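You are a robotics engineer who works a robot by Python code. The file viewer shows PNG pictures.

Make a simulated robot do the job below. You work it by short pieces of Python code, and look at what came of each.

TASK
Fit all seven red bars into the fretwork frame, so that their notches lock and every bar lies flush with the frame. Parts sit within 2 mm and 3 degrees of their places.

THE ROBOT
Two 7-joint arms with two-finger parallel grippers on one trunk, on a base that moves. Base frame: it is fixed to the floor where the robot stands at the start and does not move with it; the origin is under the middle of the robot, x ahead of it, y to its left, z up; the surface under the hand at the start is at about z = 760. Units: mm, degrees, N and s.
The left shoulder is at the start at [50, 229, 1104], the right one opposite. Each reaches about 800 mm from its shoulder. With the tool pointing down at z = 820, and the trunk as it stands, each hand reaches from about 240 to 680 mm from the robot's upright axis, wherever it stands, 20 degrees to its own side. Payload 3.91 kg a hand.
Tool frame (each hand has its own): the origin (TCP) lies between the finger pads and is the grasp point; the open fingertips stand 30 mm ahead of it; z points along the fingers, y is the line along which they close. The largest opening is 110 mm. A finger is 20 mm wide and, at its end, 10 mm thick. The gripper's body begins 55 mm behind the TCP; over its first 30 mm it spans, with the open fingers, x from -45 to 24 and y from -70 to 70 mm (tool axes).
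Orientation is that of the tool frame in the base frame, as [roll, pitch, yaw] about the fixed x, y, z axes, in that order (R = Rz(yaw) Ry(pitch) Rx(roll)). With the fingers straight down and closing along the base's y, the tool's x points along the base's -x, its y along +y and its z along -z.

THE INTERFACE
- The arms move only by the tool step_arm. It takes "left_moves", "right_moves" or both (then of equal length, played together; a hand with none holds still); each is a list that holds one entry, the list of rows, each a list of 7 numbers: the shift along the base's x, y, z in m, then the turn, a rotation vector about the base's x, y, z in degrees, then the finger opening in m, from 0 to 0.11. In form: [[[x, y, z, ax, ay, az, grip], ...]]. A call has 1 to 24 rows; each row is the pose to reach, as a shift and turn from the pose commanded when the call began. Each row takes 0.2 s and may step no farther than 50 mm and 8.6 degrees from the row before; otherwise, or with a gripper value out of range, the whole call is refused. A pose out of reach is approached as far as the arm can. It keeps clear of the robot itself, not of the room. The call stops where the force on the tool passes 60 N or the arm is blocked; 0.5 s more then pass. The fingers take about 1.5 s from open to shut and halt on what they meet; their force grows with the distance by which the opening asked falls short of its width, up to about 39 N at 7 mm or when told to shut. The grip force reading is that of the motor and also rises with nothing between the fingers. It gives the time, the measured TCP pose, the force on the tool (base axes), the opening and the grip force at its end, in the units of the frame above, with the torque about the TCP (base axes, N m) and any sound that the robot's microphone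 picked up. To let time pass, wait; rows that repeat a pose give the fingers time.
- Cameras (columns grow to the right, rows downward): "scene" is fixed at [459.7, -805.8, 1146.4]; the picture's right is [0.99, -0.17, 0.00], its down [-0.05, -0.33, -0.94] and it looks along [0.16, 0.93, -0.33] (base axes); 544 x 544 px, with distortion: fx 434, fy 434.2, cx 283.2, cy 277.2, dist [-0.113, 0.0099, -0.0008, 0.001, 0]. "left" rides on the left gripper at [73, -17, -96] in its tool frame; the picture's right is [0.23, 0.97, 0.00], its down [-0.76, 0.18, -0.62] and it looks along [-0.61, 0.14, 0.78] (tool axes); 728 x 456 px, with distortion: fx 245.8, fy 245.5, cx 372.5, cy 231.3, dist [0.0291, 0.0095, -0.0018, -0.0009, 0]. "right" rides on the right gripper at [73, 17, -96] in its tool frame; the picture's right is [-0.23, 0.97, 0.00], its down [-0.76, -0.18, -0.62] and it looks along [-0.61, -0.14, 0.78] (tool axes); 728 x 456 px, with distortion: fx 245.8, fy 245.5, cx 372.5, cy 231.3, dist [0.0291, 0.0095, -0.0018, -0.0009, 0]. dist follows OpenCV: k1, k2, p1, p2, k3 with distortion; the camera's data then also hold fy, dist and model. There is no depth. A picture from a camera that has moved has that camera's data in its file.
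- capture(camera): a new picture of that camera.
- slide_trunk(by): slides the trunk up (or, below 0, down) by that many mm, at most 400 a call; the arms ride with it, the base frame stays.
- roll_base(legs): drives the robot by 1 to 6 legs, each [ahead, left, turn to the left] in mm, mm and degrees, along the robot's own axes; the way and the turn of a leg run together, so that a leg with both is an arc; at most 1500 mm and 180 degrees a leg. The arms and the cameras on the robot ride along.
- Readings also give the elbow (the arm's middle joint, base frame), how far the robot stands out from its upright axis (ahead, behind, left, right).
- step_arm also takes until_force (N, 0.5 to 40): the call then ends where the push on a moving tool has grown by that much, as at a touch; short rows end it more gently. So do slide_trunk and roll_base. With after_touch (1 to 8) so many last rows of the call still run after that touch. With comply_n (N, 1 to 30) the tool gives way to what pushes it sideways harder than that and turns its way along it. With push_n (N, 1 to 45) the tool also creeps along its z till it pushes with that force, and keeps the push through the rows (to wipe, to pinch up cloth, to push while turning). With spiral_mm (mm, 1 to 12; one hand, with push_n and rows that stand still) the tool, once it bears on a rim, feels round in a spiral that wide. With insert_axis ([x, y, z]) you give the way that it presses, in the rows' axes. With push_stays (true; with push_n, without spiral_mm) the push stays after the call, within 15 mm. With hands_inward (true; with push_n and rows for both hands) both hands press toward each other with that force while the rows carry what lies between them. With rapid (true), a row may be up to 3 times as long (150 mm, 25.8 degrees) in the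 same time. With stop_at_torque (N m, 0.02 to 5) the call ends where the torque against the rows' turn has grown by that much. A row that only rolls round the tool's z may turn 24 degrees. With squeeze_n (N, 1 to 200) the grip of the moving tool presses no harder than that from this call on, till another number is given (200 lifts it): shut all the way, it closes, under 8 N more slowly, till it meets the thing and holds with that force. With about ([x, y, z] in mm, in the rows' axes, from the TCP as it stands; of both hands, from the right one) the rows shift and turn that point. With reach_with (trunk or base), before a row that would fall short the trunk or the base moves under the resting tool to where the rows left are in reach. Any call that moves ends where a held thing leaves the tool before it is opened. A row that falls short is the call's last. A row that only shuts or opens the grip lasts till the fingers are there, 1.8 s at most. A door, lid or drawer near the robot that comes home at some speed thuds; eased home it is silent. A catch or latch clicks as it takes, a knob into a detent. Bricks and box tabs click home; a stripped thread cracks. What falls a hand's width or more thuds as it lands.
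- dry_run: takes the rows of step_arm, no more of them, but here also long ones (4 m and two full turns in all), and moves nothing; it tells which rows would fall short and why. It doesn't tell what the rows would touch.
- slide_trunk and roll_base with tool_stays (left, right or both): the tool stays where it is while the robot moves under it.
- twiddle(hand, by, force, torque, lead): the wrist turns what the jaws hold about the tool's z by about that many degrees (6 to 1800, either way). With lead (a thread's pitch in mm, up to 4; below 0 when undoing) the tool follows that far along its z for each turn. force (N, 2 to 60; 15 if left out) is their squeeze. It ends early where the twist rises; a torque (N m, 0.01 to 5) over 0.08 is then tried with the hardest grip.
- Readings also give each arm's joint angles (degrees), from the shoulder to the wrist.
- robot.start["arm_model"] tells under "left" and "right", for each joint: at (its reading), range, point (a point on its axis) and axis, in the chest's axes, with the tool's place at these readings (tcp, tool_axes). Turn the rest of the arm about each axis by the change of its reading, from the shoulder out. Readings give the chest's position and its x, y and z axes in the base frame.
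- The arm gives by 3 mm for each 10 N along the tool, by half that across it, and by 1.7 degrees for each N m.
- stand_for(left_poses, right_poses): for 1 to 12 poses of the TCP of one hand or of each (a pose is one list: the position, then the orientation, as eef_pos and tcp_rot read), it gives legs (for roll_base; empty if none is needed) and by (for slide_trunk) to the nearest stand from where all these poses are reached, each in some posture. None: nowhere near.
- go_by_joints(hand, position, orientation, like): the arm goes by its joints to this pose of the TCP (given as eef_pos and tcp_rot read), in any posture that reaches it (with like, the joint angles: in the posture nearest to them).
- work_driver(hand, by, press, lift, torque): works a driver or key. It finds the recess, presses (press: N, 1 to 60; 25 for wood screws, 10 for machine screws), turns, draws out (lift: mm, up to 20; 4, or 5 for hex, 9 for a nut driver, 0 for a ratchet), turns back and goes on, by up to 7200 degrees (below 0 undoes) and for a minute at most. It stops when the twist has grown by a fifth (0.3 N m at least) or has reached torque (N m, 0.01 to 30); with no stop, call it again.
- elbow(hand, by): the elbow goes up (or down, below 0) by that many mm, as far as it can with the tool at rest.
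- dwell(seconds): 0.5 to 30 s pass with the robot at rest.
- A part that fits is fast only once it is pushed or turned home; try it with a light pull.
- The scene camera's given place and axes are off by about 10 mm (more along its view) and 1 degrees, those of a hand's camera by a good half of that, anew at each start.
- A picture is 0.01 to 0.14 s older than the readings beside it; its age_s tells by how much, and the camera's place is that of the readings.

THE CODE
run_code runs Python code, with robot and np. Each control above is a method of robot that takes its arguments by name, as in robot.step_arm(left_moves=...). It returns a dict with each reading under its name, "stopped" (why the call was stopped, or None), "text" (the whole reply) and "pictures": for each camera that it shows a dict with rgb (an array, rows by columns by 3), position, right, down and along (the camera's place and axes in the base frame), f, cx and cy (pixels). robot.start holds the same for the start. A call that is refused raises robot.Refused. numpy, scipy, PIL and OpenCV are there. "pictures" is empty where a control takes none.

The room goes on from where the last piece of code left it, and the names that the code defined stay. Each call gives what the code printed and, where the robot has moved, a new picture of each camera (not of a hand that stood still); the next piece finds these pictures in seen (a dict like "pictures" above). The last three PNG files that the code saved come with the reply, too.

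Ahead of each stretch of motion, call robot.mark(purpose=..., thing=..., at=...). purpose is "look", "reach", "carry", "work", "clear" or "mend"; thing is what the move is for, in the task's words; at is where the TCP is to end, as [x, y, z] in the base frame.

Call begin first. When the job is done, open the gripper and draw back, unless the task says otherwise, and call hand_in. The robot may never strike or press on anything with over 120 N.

Request:
begin()

```text
The code runs in /workdir/runs/start0.
clock: 0.0
left_eef_pos: [383.9, 159.2, 1055.0]
left_tcp_rot: [180.0, 0.1, -179.8]
left_contact_force: [0.2, 0.3, 0.3]
left_wrist_torque: [0.07, 0.0, -0.01]
left_finger_gap: 109.9
left_gripper_force: 0.0
left_joint angles: [110.9, 44.4, -87.9, 113.2, -69.5, 99.2, -109.2]
left_elbow: [270.6, 431.1, 1188.9]
right_eef_pos: [431.5, -210.1, 1075.3]
right_tcp_rot: [180.0, 0.0, -179.9]
right_contact_force: [0.8, 0.0, 0.0]
right_wrist_torque: [0.01, -0.01, 0.0]
right_finger_gap: 110.1
right_gripper_force: 0.1
right_joint angles: [95.2, 44.8, -67.0, 102.0, -80.0, 115.2, -119.7]
right_elbow: [279.3, -431.5, 1131.9]
trunk travel left (down, up): [-324.0, 179.0]
robot x, y, heading: [-1.0, 4.0, 0.0]
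stands out: [479.0, 295.0, 491.0, 505.0]
chest position: [0.1, 0.2, 1103.8]
chest axes: [[1.0, 0.0, 0.0], [0.0, 1.0, 0.0], [0.0, 0.0, 1.0]]
at 0 s; pictures: scene, right, left
```

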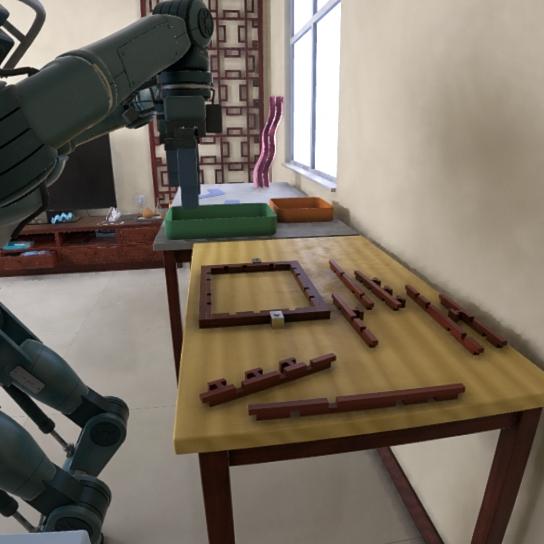

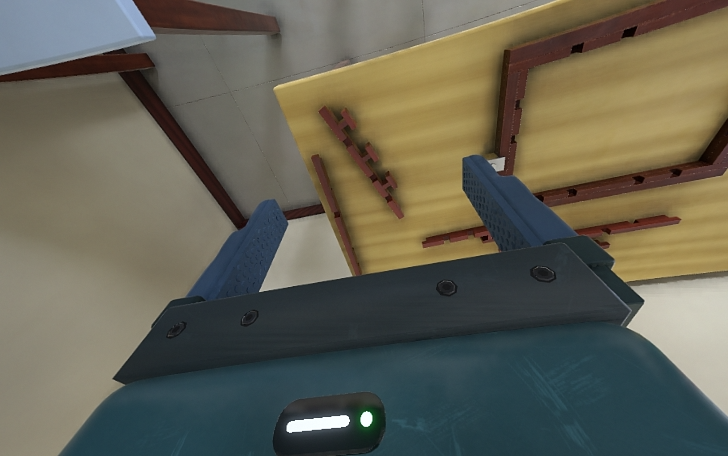

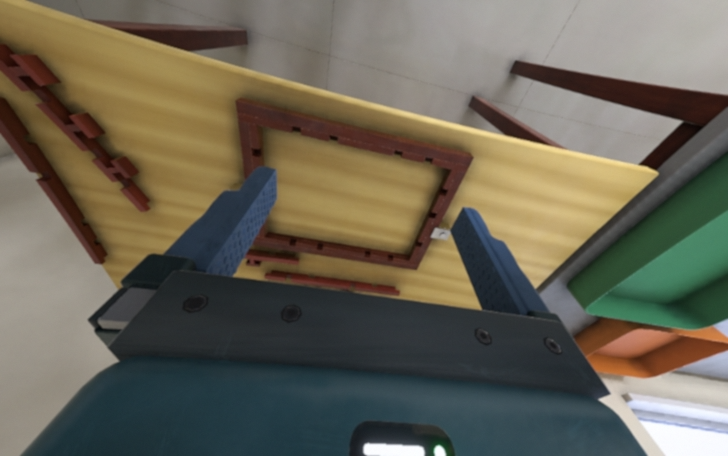

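```python
import cv2, pickle
from PIL import Image
S=robot.start
print(S.keys())
for k,p in S['pictures'].items():
    print(k,{a:b for a,b in p.items() if a!='rgb'})
print(S['arm_model'])
def crop(img,box,s,name):
    x0,y0,x1,y1=box
    c=cv2.resize(img[y0:y1,x0:x1],None,fx=s,fy=s,interpolation=cv2.INTER_CUBIC)
    Image.fromarray(c).save(name)
crop(S['pictures']['scene']['rgb'],(170,230,544,460),4,'a.png')
crop(S['pictures']['right']['rgb'],(270,0,728,290),3,'b.png')
crop(S['pictures']['left']['rgb'],(0,20,500,320),3,'c.png')
```

```text
dict_keys(['stopped', 'text', 'clock', 'left_eef_pos', 'left_tcp_rot', 'left_contact_force', 'left_wrist_torque', 'left_finger_gap', 'left_gripper_force', 'left_joint angles', 'left_elbow', 'right_eef_pos', 'right_tcp_rot', 'right_contact_force', 'right_wrist_torque', 'right_finger_gap', 'right_gripper_force', 'right_joint angles', 'right_elbow', 'trunk travel left (down, up)', 'robot x, y, heading', 'stands out', 'chest position', 'chest axes', 'pictures', 'arm_model'])
scene {'position': array([ 459.7, -805.8, 1146.4]), 'right': array([ 0.9863, -0.165 ,  0.    ]), 'down': array([-0.0547, -0.3267, -0.9435]), 'along': array([ 0.1557,  0.9306, -0.3313]), 'f': 434.0, 'cx': 283.2, 'cy': 277.2, 'fy': 434.2, 'dist': array([-0.113 ,  0.0099, -0.0008,  0.001 ,  0.    ]), 'model': 'radial', 'age_s': 0.049}
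right {'position': array([ 360.7, -192.8, 1169. ]), 'right': array([2.258e-01, 9.742e-01, 4.000e-04]), 'down': array([ 0.7619, -0.1769,  0.6232]), 'along': array([ 0.6072, -0.1404, -0.7821]), 'f': 245.8, 'cx': 372.5, 'cy': 231.3, 'fy': 245.5, 'dist': array([ 0.0291,  0.0095, -0.0018, -0.0009,  0.    ]), 'model': 'radial', 'age_s': 0.023}
left {'position': array([ 313.5,  141.7, 1149.8]), 'right': array([-0.2286,  0.9736, -0.002 ]), 'down': array([0.761 , 0.1799, 0.6232]), 'along': array([ 0.6071,  0.1409, -0.782 ]), 'f': 245.8, 'cx': 372.5, 'cy': 231.3, 'fy': 245.5, 'dist': array([ 0.0291,  0.0095, -0.0018, -0.0009,  0.    ]), 'model': 'radial', 'age_s': 0.035}
{'left': {'at': [110.94, 44.41, -87.9, 113.16, -69.54, 99.2, -109.23], 'range': [[-66.0, 170.0], [-23.0, 147.0], [-147.0, 147.0], [2.0, 144.0], [-164.0, 164.0], [-115.0, 115.0], [-172.0, 172.0]], 'point': [[50.0, 164.6, 0.0], [50.0, 229.0, 0.0], [112.1, 294.1, 23.7], [269.6, 431.6, 84.8], [318.2, 349.5, 107.2], [384.7, 159.4, 140.0], [384.8, 159.4, 85.0]], 'axis': [[0.0, -1.0, 0.0], [-0.3573, 0.0, 0.934], [-0.6672, -0.6998, -0.2553], [0.3811, -0.0262, -0.9242], [-0.326, 0.9316, -0.1608], [0.9438, 0.3305, 0.0015], [-0.0017, 0.0004, 1.0]], 'slides': [False, False, False, False, False, False, False], 'tcp': [385.1, 159.3, -50.0], 'tool_axes': [[-1.0, -0.0013, -0.0017], [-0.0013, 1.0, -0.0005], [0.0017, -0.0004, -1.0]]}, 'right': {'at': [95.22, 44.76, -66.96, 102.02, -80.03, 115.16, -119.74], 'range': [[-66.0, 170.0], [-23.0, 147.0], [-147.0, 147.0], [2.0, 144.0], [-164.0, 164.0], [-115.0, 115.0], [-172.0, 172.0]], 'point': [[50.0, -164.6, 0.0], [50.0, -229.0, 0.0], [115.8, -294.5, 6.0], [281.4, -434.2, 29.0], [340.9, -369.8, 73.0], [432.5, -209.6, 159.7], [432.5, -209.5, 104.7]], 'axis': [[0.0, -1.0, 0.0], [0.091, 0.0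, -0.9959], [0.7071, -0.7041, 0.0646], [-0.3581, -0.2779, 0.8914], [0.4491, 0.7857, 0.4254], [-0.8682, 0.4962, 0.0001], [0.0, 0.0002, -1.0]], 'slides': [False, False, False, False, False, False, False], 'tcp': [432.5, -209.5, -30.3], 'tool_axes': [[-1.0, 0.0002, 0.0], [0.0002, 1.0, 0.0002], [0.0, 0.0002, -1.0]]}}
at 0 s; pictures: a.png, b.png, c.png
```

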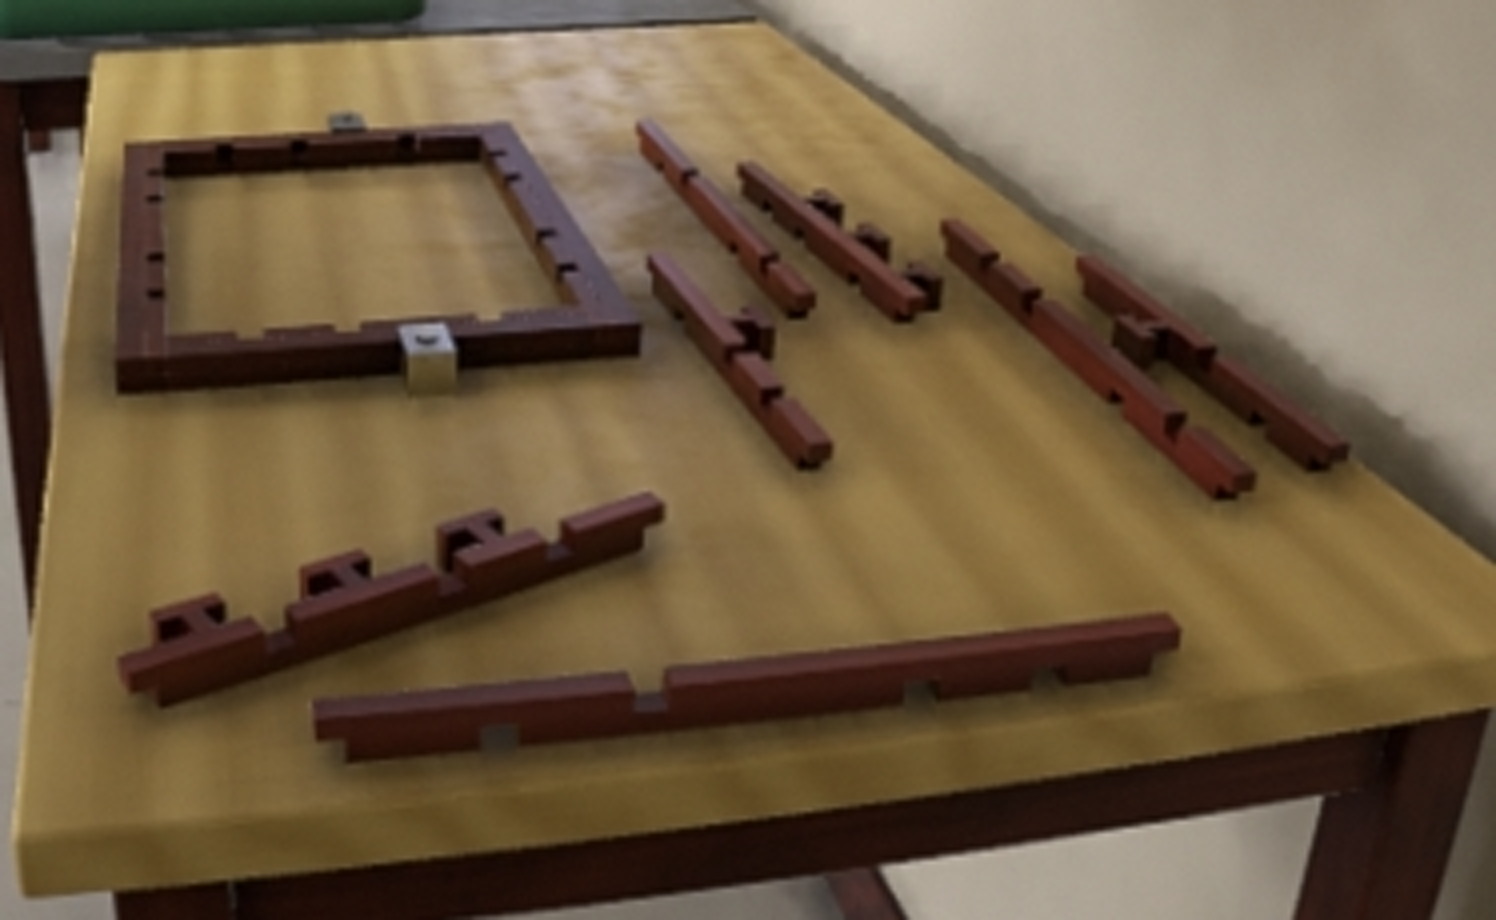

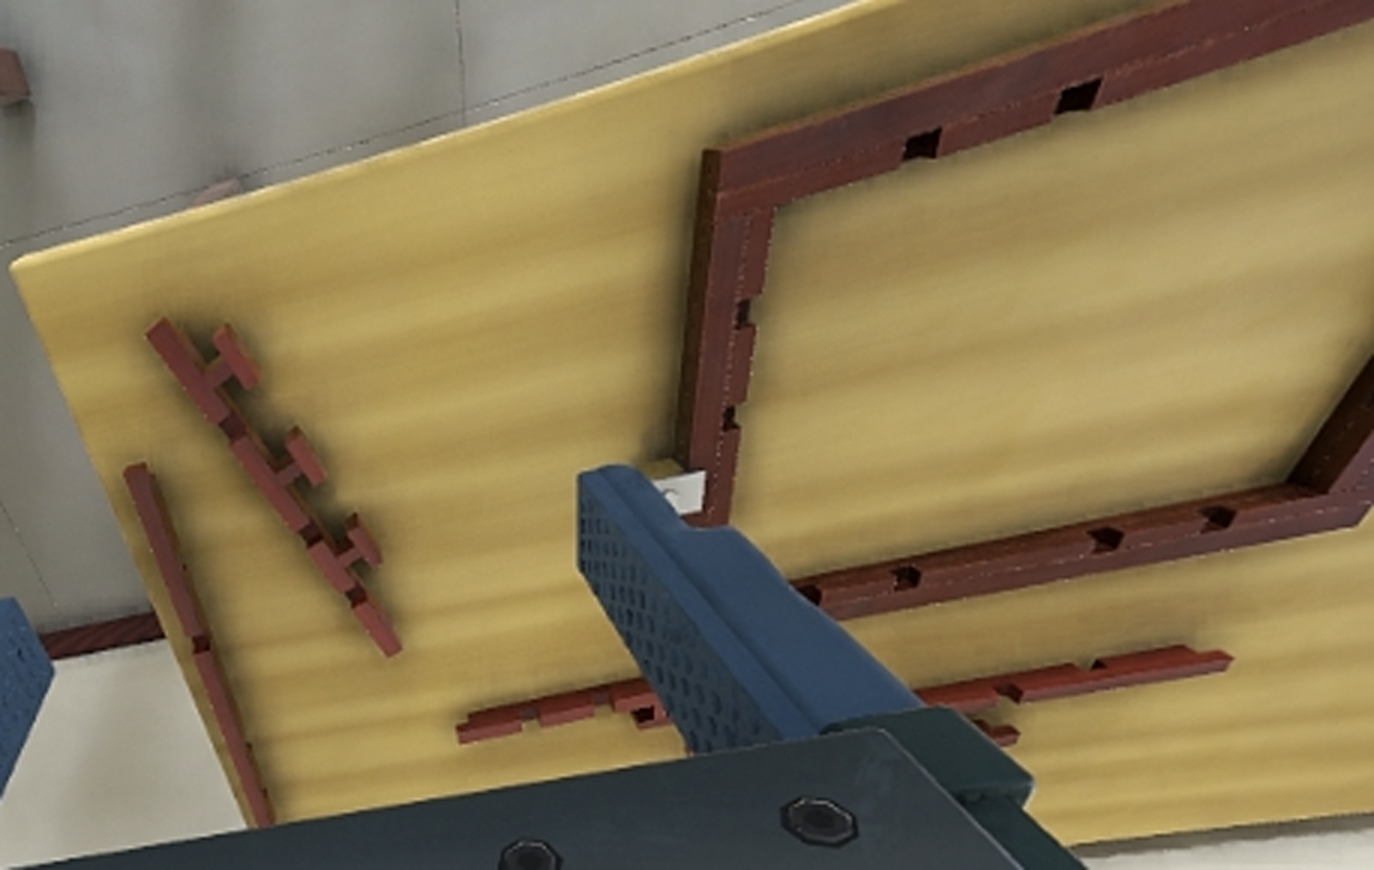

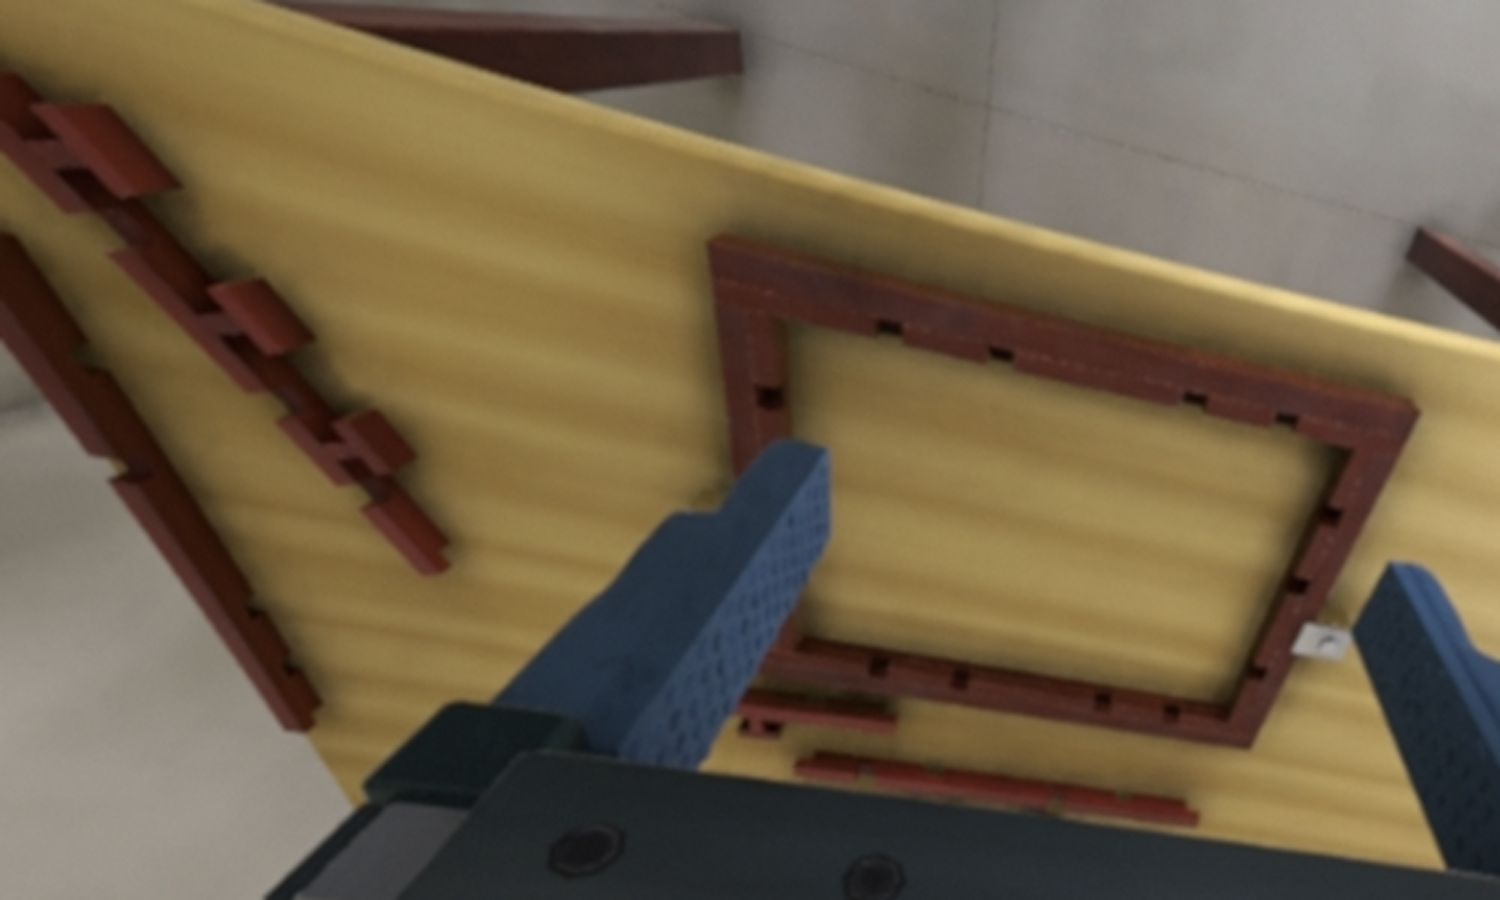

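```python
from scipy.spatial.transform import Rotation as Rot
from scipy.optimize import least_squares
def camK(p): return np.array([[p['f'],0,p['cx']],[0,p['fy'],p['cy']],[0,0,1.]])
def camR(p):
    R=np.array([p['right'],p['down'],p['along']],float)
    u,s,vt=np.linalg.svd(R); return u@vt
def proj(p,P):
    P=np.asarray(P,float); sh=P.shape[:-1]
    Q=(P.reshape(-1,3)-p['position'])@camR(p).T
    x=Q[:,0]/Q[:,2]; y=Q[:,1]/Q[:,2]
    k1,k2,p1,p2,k3=p['dist']; r2=x*x+y*y
    rad=1+k1*r2+k2*r2**2+k3*r2**3
    xd=x*rad+2*p1*x*y+p2*(r2+2*x*x); yd=y*rad+p1*(r2+2*y*y)+2*p2*x*y
    uv=np.stack([p['f']*xd+p['cx'],p['fy']*yd+p['cy']],-1)
    uv[Q[:,2]<=1]=-1e4
    return uv.reshape(sh+(2,))
def ray(p,uv):
    uv=np.asarray(uv,float).reshape(-1,1,2)
    n=cv2.undistortPointsIter(uv,camK(p),np.asarray(p['dist'],float),None,None,(cv2.TERM_CRITERIA_COUNT|cv2.TERM_CRITERIA_EPS,50,1e-9)).reshape(-1,2)
    d=np.c_[n,np.ones(len(n))]@camR(p)
    return d/np.linalg.norm(d,axis=1,keepdims=True)
def onz(p,uv,z):
    d=ray(p,uv); t=(z-p['position'][2])/d[:,2]
    return p['position']+d*t[:,None]
def tri(obs):
    A=np.zeros((3,3));b=np.zeros(3)
    for p,uv in obs:
        d=ray(p,uv)[0];M=np.eye(3)-np.outer(d,d);A+=M;b+=M@p['position']
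    X=np.linalg.solve(A,b)
    return X,[np.round(proj(p,X)-uv,1) for p,uv in obs]
def ortho(p,z,xr,yr,s=2,name=None,grid=50):
    # image up = +x, image left = +y
    xs=np.arange(xr[1],xr[0],-1/s); ys=np.arange(yr[1],yr[0],-1/s)
    X,Y=np.meshgrid(xs,ys,indexing='ij')
    uv=proj(p,np.stack([X,Y,np.full_like(X,z)],-1)).astype(np.float32)
    im=cv2.remap(p['rgb'],uv[...,0],uv[...,1],cv2.INTER_CUBIC)
    im=np.ascontiguousarray(im)
    if grid:
        for x in range(int(np.ceil(xr[0]/grid)*grid),int(xr[1])+1,grid):
            r=int(round((xr[1]-x)*s)); cv2.line(im,(0,r),(12,r),(0,255,255),1); cv2.putText(im,str(x),(14,r+4),0,0.45,(0,255,255),1)
            for y in range(int(np.ceil(yr[0]/grid)*grid),int(yr[1])+1,grid):
                c=int(round((yr[1]-y)*s)); cv2.drawMarker(im,(c,r),(0,255,255),cv2.MARKER_CROSS,5,1)
        for y in range(int(np.ceil(yr[0]/grid)*grid),int(yr[1])+1,grid):
            c=int(round((yr[1]-y)*s)); cv2.line(im,(c,0),(c,12),(0,255,255),1); cv2.putText(im,str(y),(c-14,26),0,0.45,(0,255,255),1)
    if name: Image.fromarray(im).save(name)
    return im
P0=S['pictures']
sc,pr,pl=P0['scene'],P0['right'],P0['left']
def cs(u,v): return np.array([170+(u+.5)/4-.5,230+(v+.5)/4-.5])
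def cr(u,v): return np.array([270+(u+.5)/3-.5,(v+.5)/3-.5])
def cl(u,v): return np.array([(u+.5)/3-.5,20+(v+.5)/3-.5])
print(tri([(sc,cs(116,360)),(pr,cr(721,151)),(pl,cl(708,243))]))
print(tri([(pr,cr(721,151)),(pl,cl(708,243))]))
print(tri([(sc,cs(511,122)),(pr,cr(1357,525)),(pl,cl(1250,748))]))
print(tri([(pr,cr(1357,525)),(pl,cl(1250,748))]))
print(tri([(sc,cs(125,144)),(pl,cl(1419,412))]))
print(tri([(sc,cs(16,840)),(pr,cr(12,265))]))
ortho(sc,778,(350,1000),(-450,450),1.6,'a.png')
ortho(pr,778,(350,1000),(-450,450),1.6,'b.png')
ortho(pl,778,(350,1000),(-450,450),1.6,'c.png')
```

```text
(array([422.59374412, -23.07863231, 784.22086506]), [array([-0.3,  2.6]), array([6.7, 1.7]), array([-4.5, -2.9])])
(array([424.90023479, -24.32108999, 770.13501052]), [array([0.4, 3.6]), array([-0.6, -3.4])])
(array([683.92419644, 322.47417829, 782.40295108]), [array([-1.6,  3.6]), array([9.8, 2.2]), array([-1.7,  1.3])])
(array([692.99401505, 332.13040121, 765.10822564]), [array([0.9, 1.2]), array([-0., -1.])])
(array([421.92816429, 320.47189119, 790.51337968]), [array([-0.7,  0.3]), array([-0.3,  1.5])])
(array([ 391.67085086, -341.9883109 ,  766.85658331]), [array([-1.5,  0.3]), array([0.8, 1.5])])
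at 0 s; pictures: a.png, b.png, c.png
```

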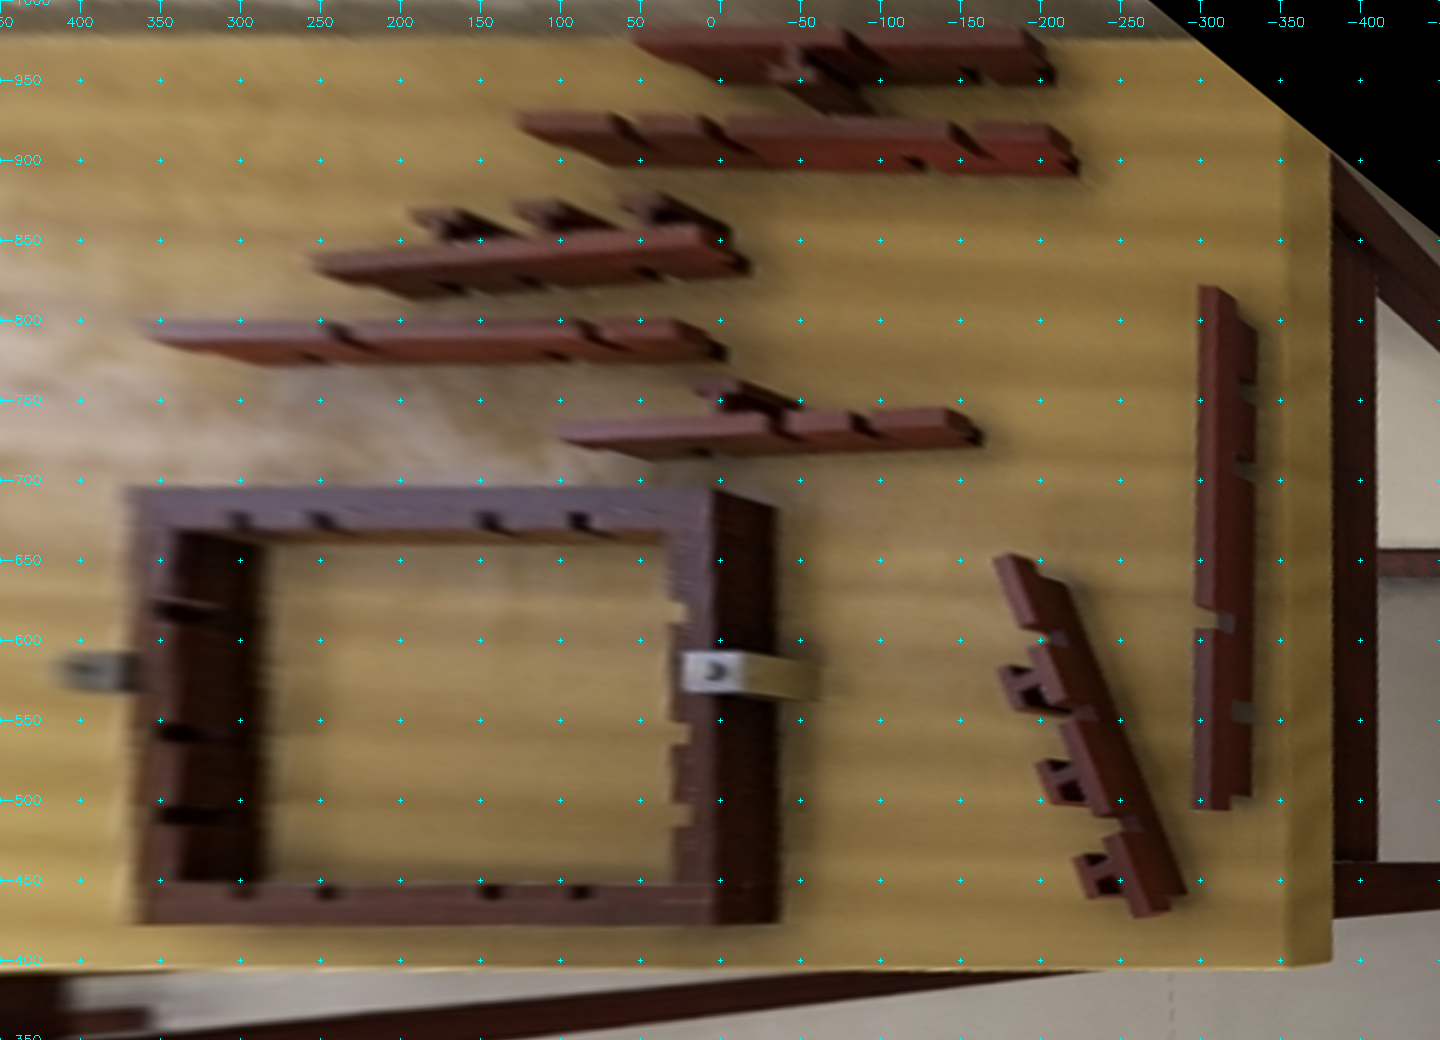

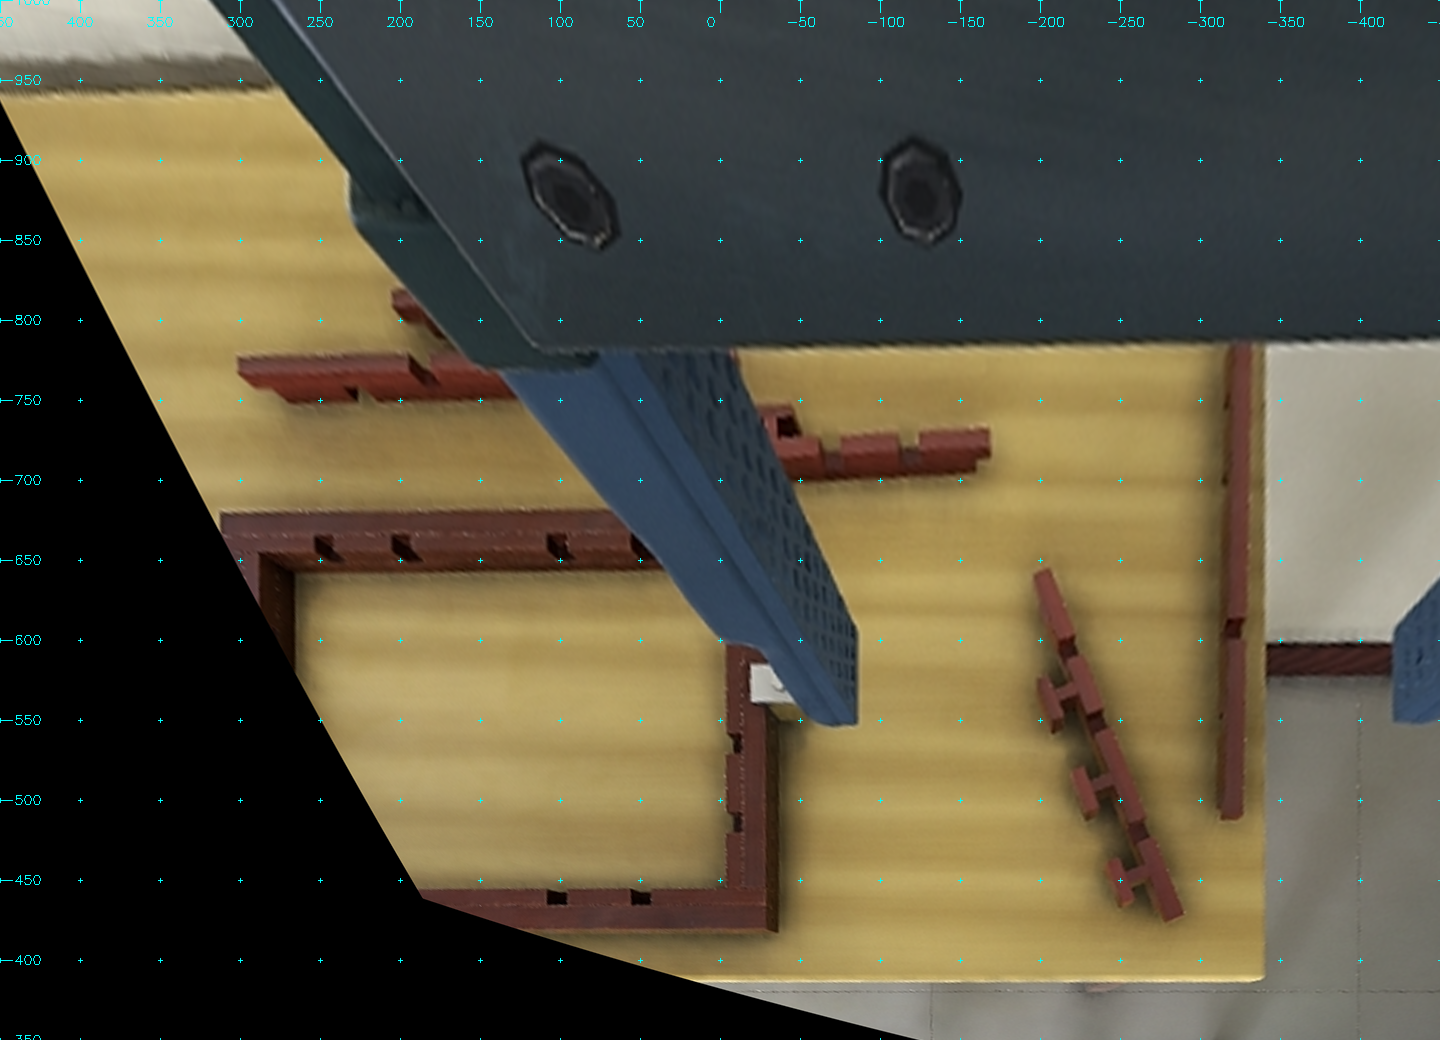

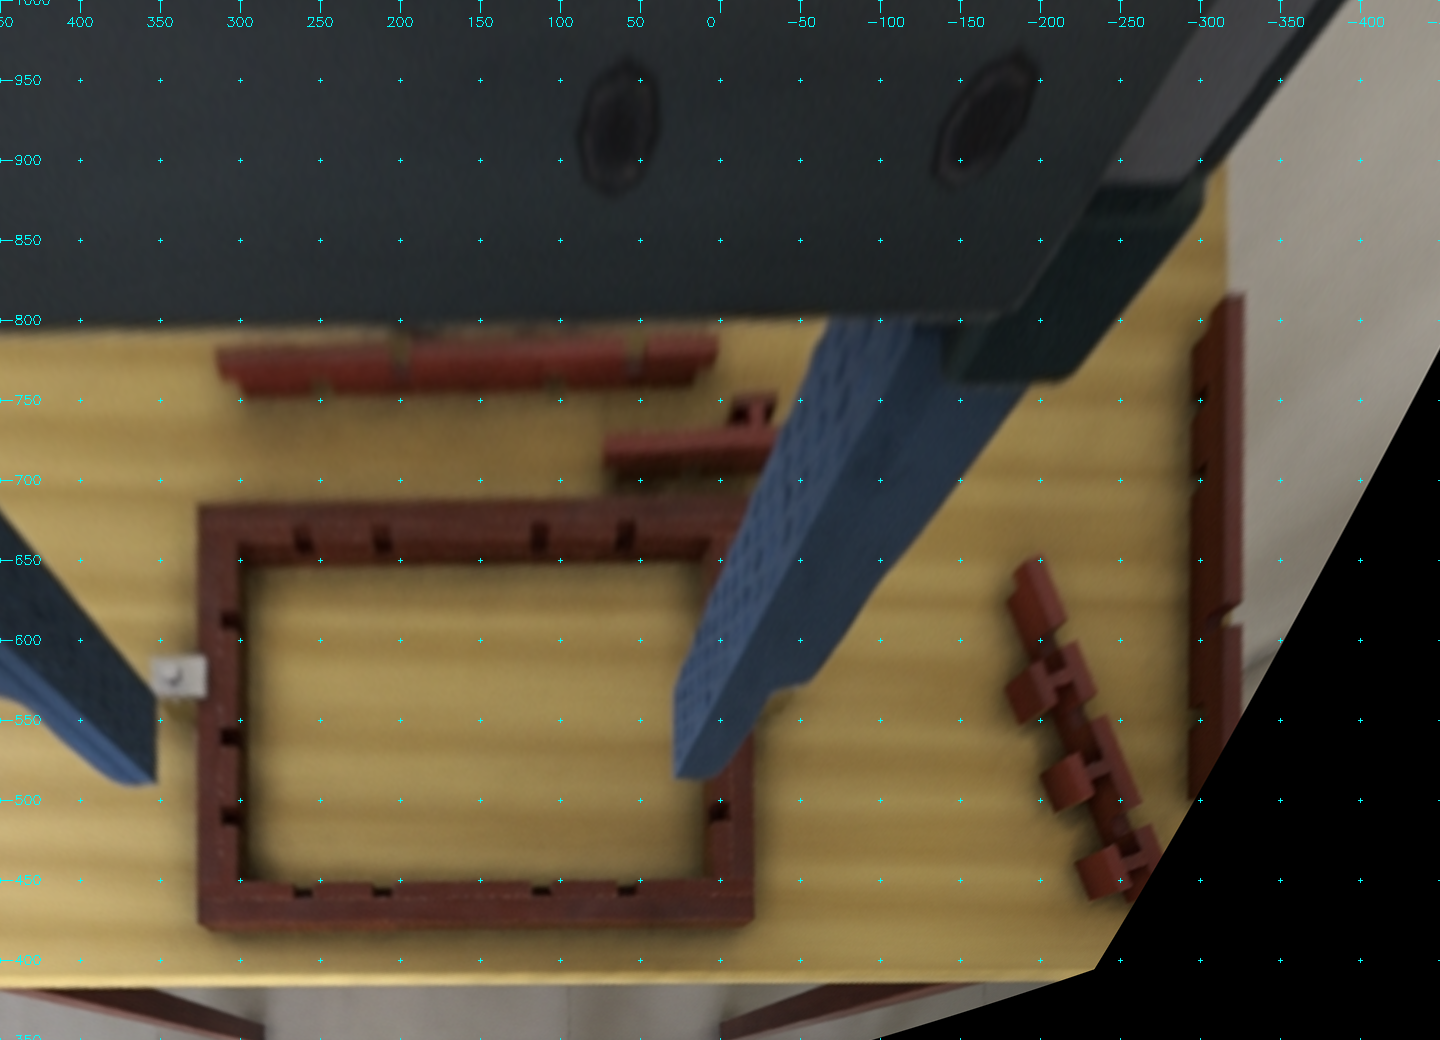

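```python
crop(np.clip(sc['rgb'].astype(float)**0.7*255**0.3*1.1,0,255).astype(np.uint8),(0,0,300,544),2.5,'a.png')
for nm,uv in dict(knee=(129,420),thigh=(0,310),thigh2=(80,385),chest=(45,215),chest2=(0,250),ankle=(110,490),base=(90,520)).items():
    d=ray(sc,uv)[0]
    print(nm,[np.round(sc['position']+d*(y-sc['position'][1])/d[1]) for y in (-100,0,100)])
print('leg',onz(sc,[(200,453),(228,452)],730), onz(sc,[(178,385)],0))
print('legs left cam',onz(pl,[(246,37),(472,101),(513,67)],0))
print('right cam',onz(pr,[(278,25)],0))
print('table corner',onz(pl,[(657,172)],760))
for pose in ([960,-100,792,180,0,90],[960,-100,792,180,0,-90],[910,-70,792,180,0,90],[830,100,792,180,0,90],[780,160,792,180,0,90],[575,212,792,180,0,180],[575,212,792,180,0,0]):
    print(pose,robot.stand_for(right_poses=[pose])['text'])
```

```text
knee [array([ 280., -100.,  624.]), array([255.,   0., 551.]), array([229., 100., 477.])]
thigh [array([  93., -100.,  864.]), array([ 41.,  -0., 824.]), array([-11., 100., 784.])]
thigh2 [array([ 203., -100.,  709.]), array([167.,   0., 647.]), array([130., 100., 585.])]
chest [array([ 197., -100., 1021.]), array([ 160.,    0., 1003.]), array([122., 100., 985.])]
chest2 [array([ 115., -100.,  968.]), array([ 66.,   0., 943.]), array([ 17., 100., 918.])]
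ankle [array([ 216., -100.,  452.]), array([181.,  -0., 353.]), array([147., 100., 255.])]
base [array([ 159., -100.,  369.]), array([116.,  -0., 259.]), array([ 73., 100., 149.])]
leg [[ 424.54258189 -329.30121098  730.        ]
 [ 462.46208304 -332.74413732  730.        ]] [[256.50586271 984.59605318   0.        ]]
legs left cam [[ 441.04131268 -297.52902288    0.        ]
 [ 436.70272736  593.55144427    0.        ]
 [ 299.22837719  689.46880182    0.        ]]
right cam [[ 274.04404602 -518.2532738     0.        ]]
table corner [[390.0589586 635.4893511 760.       ]]
[960, -100, 792, 180, 0, 90] legs: [[675.0, -600.0, 0.0], [0.0, 0.0, 90.0]]
by: 0.0
[960, -100, 792, 180, 0, -90] legs: [[675.0, -600.0, 0.0], [0.0, 0.0, 90.0]]
by: 0.0
[910, -70, 792, 180, 0, 90] legs: [[150.0, 0.0, 0.0], [0.0, 0.0, 60.0]]
by: -100.0
[830, 100, 792, 180, 0, 90] legs: [[150.0, 75.0, 0.0], [0.0, 0.0, 60.0]]
by: 0.0
[780, 160, 792, 180, 0, 90] legs: [[225.0, 225.0, 0.0], [0.0, 0.0, 15.0]]
by: -100.0
[575, 212, 792, 180, 0, 180] legs: [[150.0, 150.0, 0.0]]
by: 0.0
[575, 212, 792, 180, 0, 0] legs: [[150.0, 150.0, 0.0]]
by: 0.0
at 0 s; pictures: scene, a.png
```

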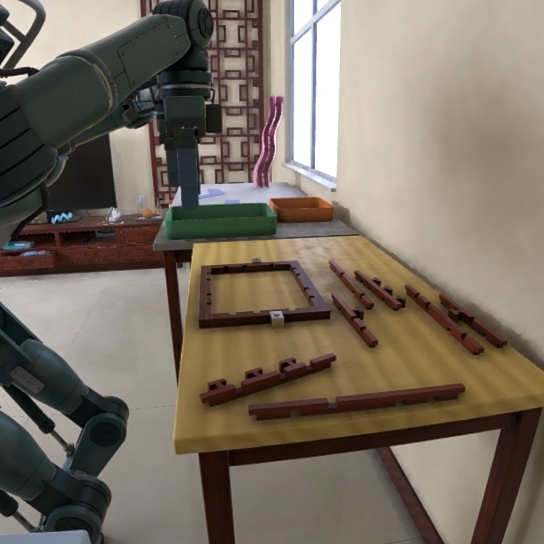

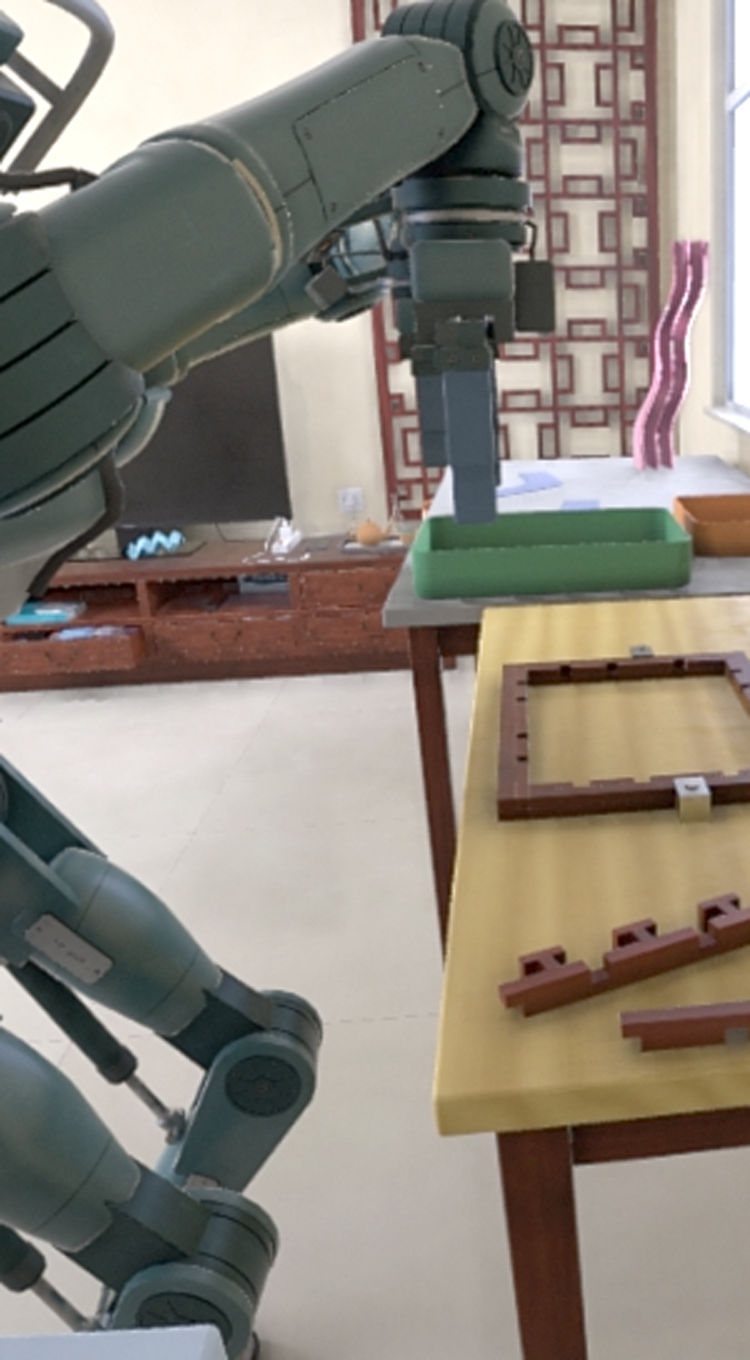

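```python
print('skirt scene',onz(sc,[(377,452),(424,543)],0))
print('skirt right cam',onz(pr,[(287,210),(322,204)],0), onz(pr,[(140,72),(248,222)],0))
print('skirt left cam',onz(pl,[(640,163),(683,123)],0))
crop(sc['rgb'],(300,170,544,544),3.5,'a.png')
crop(pr['rgb'],(0,0,400,300),3.5,'b.png')
crop(pl['rgb'],(440,30,728,456),3,'c.png')
for uv in [(0,415),(45,450),(70,478),(110,492)]:
    d=ray(sc,uv)[0]
    print(uv,[np.round(sc['position']+d*(y-sc['position'][1])/d[1]) for y in (-150,-100)])
for uv in [(0,303),(45,345),(88,388),(129,410)]:
    d=ray(sc,uv)[0]
    print(uv,[np.round(sc['position']+d*(y-sc['position'][1])/d[1]) for y in (100,150)])
```

```text
skirt scene [[1018.5740775   401.53091962    0.        ]
 [1016.89198503   -3.96905213    0.        ]]
skirt right cam [[1008.75663051 -839.32321863    0.        ]
 [1014.98423146 -632.82326462    0.        ]] [[  296.30149064 -1102.20361485     0.        ]
 [ 1036.47464277 -1096.51505019     0.        ]]
skirt left cam [[ 517.0276282  1484.33253351    0.        ]
 [ 340.43998852 1489.77834715    0.        ]]
(0, 415) [array([  72., -150.,  689.]), array([  42., -100.,  654.])]
(45, 450) [array([ 133., -150.,  608.]), array([ 108., -100.,  566.])]
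(70, 478) [array([ 164., -150.,  538.]), array([ 142., -100.,  492.])]
(110, 492) [array([ 232., -150.,  496.]), array([ 215., -100.,  446.])]
(0, 303) [array([ -8., 100., 801.]), array([-33., 150., 781.])]
(45, 345) [array([ 70., 100., 694.]), array([ 49., 150., 669.])]
(88, 388) [array([147., 100., 576.]), array([130., 150., 544.])]
(129, 410) [array([233., 100., 506.]), array([221., 150., 471.])]
at 0 s; pictures: a.png, b.png, c.png
```

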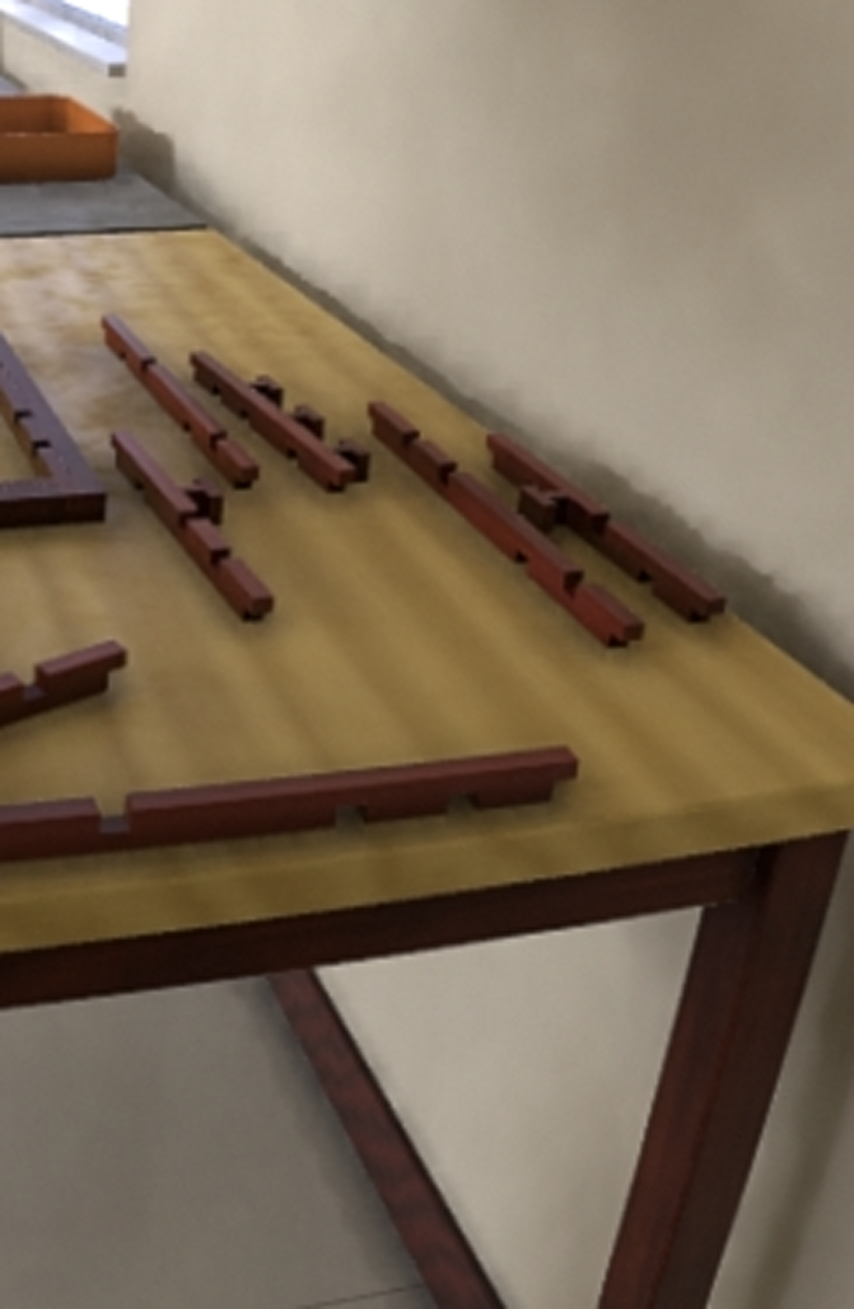

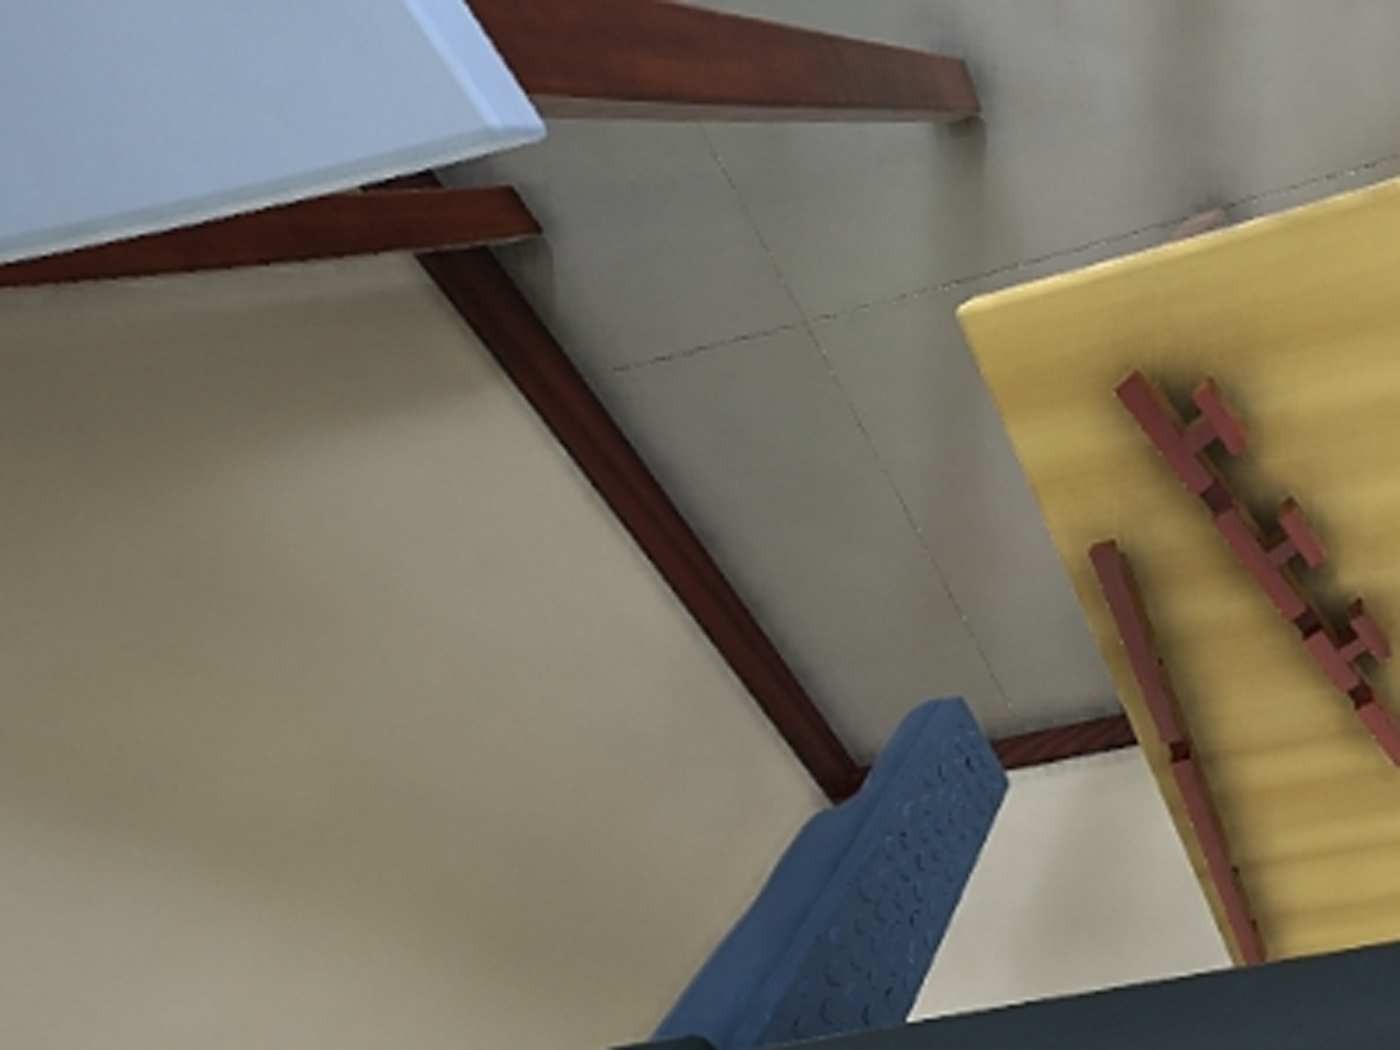

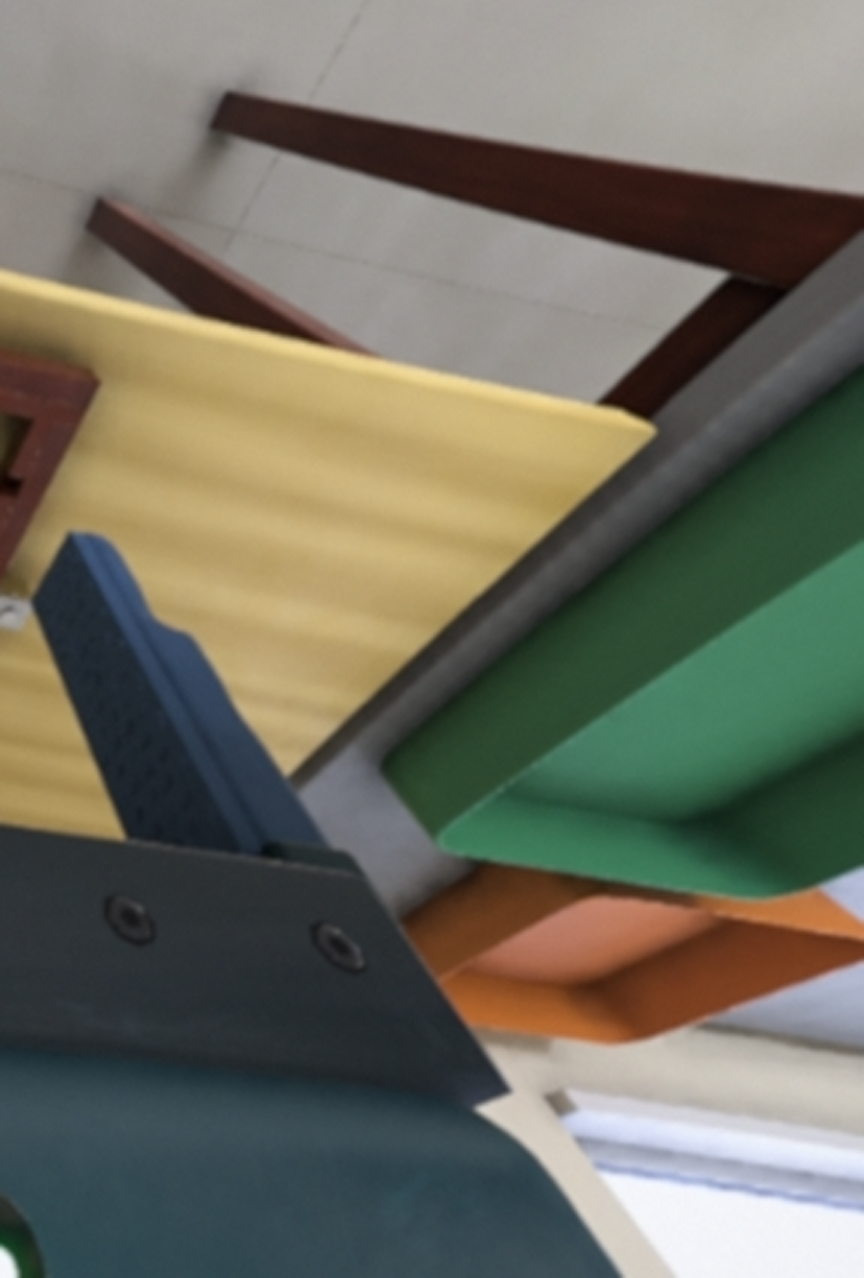

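```python
AM=S['arm_model']
def fk(hand,q):
    m=AM[hand]; R=np.eye(3); t=np.zeros(3); pts=[]
    for i in range(7):
        a=np.array(m['axis'][i]);a/=np.linalg.norm(a);p=np.array(m['point'][i])
        pts.append(R@p+t)
        Ri=Rot.from_rotvec(a*np.radians(q[i]-m['at'][i])).as_matrix()
        t=R@(p-Ri@p)+t; R=R@Ri
    return R@np.array(m['tcp'])+t, R@np.array(m['tool_axes']).T, np.array(pts)
print(fk('right',AM['right']['at']))
for h in ('right','left'):
    for e in (2,10,20,30,144):
        q=list(AM[h]['at']);q[3]=e
        pts=fk(h,q)[2]; print(h,e,np.linalg.norm(pts[5]-pts[1]))
import time
t=time.time()
for h in ('right','left'):
  for pose in ([955,-100,792,180,0,90],[940,-100,792,180,0,90],[955,100,792,180,0,90],[955,250,792,180,0,90],[900,-70,792,180,0,90],[930,100,792,180,0,90]):
    r=robot.stand_for(**{h+'_poses':[pose]})
    print(h,pose,r['text'].replace('\n',' '))
print(time.time()-t)
```

```text
(array([ 432.5, -209.5,  -30.3]), array([[-1.e+00,  2.e-04,  0.e+00],
       [ 2.e-04,  1.e+00,  2.e-04],
       [ 0.e+00,  2.e-04, -1.e+00]]), array([[  50. , -164.6,    0. ],
       [  50. , -229. ,    0. ],
       [ 115.8, -294.5,    6. ],
       [ 281.4, -434.2,   29. ],
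       [ 340.9, -369.8,   73. ],
       [ 432.5, -209.6,  159.7],
       [ 432.5, -209.5,  104.7]]))
right 2 610.5245850964578
right 10 611.0887488108625
right 20 607.6095094321728
right 30 599.5072743686203
right 144 226.76649383378626
left 2 610.5230633966928
left 10 611.0846566067331
left 20 607.602211194491
left 30 599.4968003401444
left 144 226.72730227223883
right [955, -100, 792, 180, 0, 90] legs: [[675.0, -600.0, 0.0], [0.0, 0.0, 90.0]] by: 0.0
right [940, -100, 792, 180, 0, 90] legs: [[150.0, 0.0, 0.0], [0.0, 0.0, 60.0]] by: -100.0
right [955, 100, 792, 180, 0, 90] legs: [[150.0, 0.0, 0.0], [0.0, 0.0, 90.0]] by: -100.0
right [955, 250, 792, 180, 0, 90] legs: [[150.0, 150.0, 0.0], [0.0, 0.0, 90.0]] by: -100.0
right [900, -70, 792, 180, 0, 90] legs: [[150.0, 0.0, 0.0], [0.0, 0.0, 60.0]] by: -100.0
right [930, 100, 792, 180, 0, 90] legs: [[150.0, 150.0, 0.0], [0.0, 0.0, 60.0]] by: -100.0
left [955, -100, 792, 180, 0, 90] legs: [[675.0, -600.0, 0.0]] by: 0.0
left [940, -100, 792, 180, 0, 90] legs: [[675.0, -600.0, 0.0]] by: 0.0
left [955, 100, 792, 180, 0, 90] legs: [[675.0, -600.0, 0.0]] by: -100.0
left [955, 250, 792, 180, 0, 90] legs: [[150.0, 300.0, 0.0], [0.0, 0.0, -90.0]] by: -100.0
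left [900, -70, 792, 180, 0, 90] legs: [[675.0, -600.0, 0.0]] by: 0.0
left [930, 100, 792, 180, 0, 90] legs: [[675.0, -600.0, 0.0]] by: -100.0
5.421586513519287
at 0 s; pictures: scene
```

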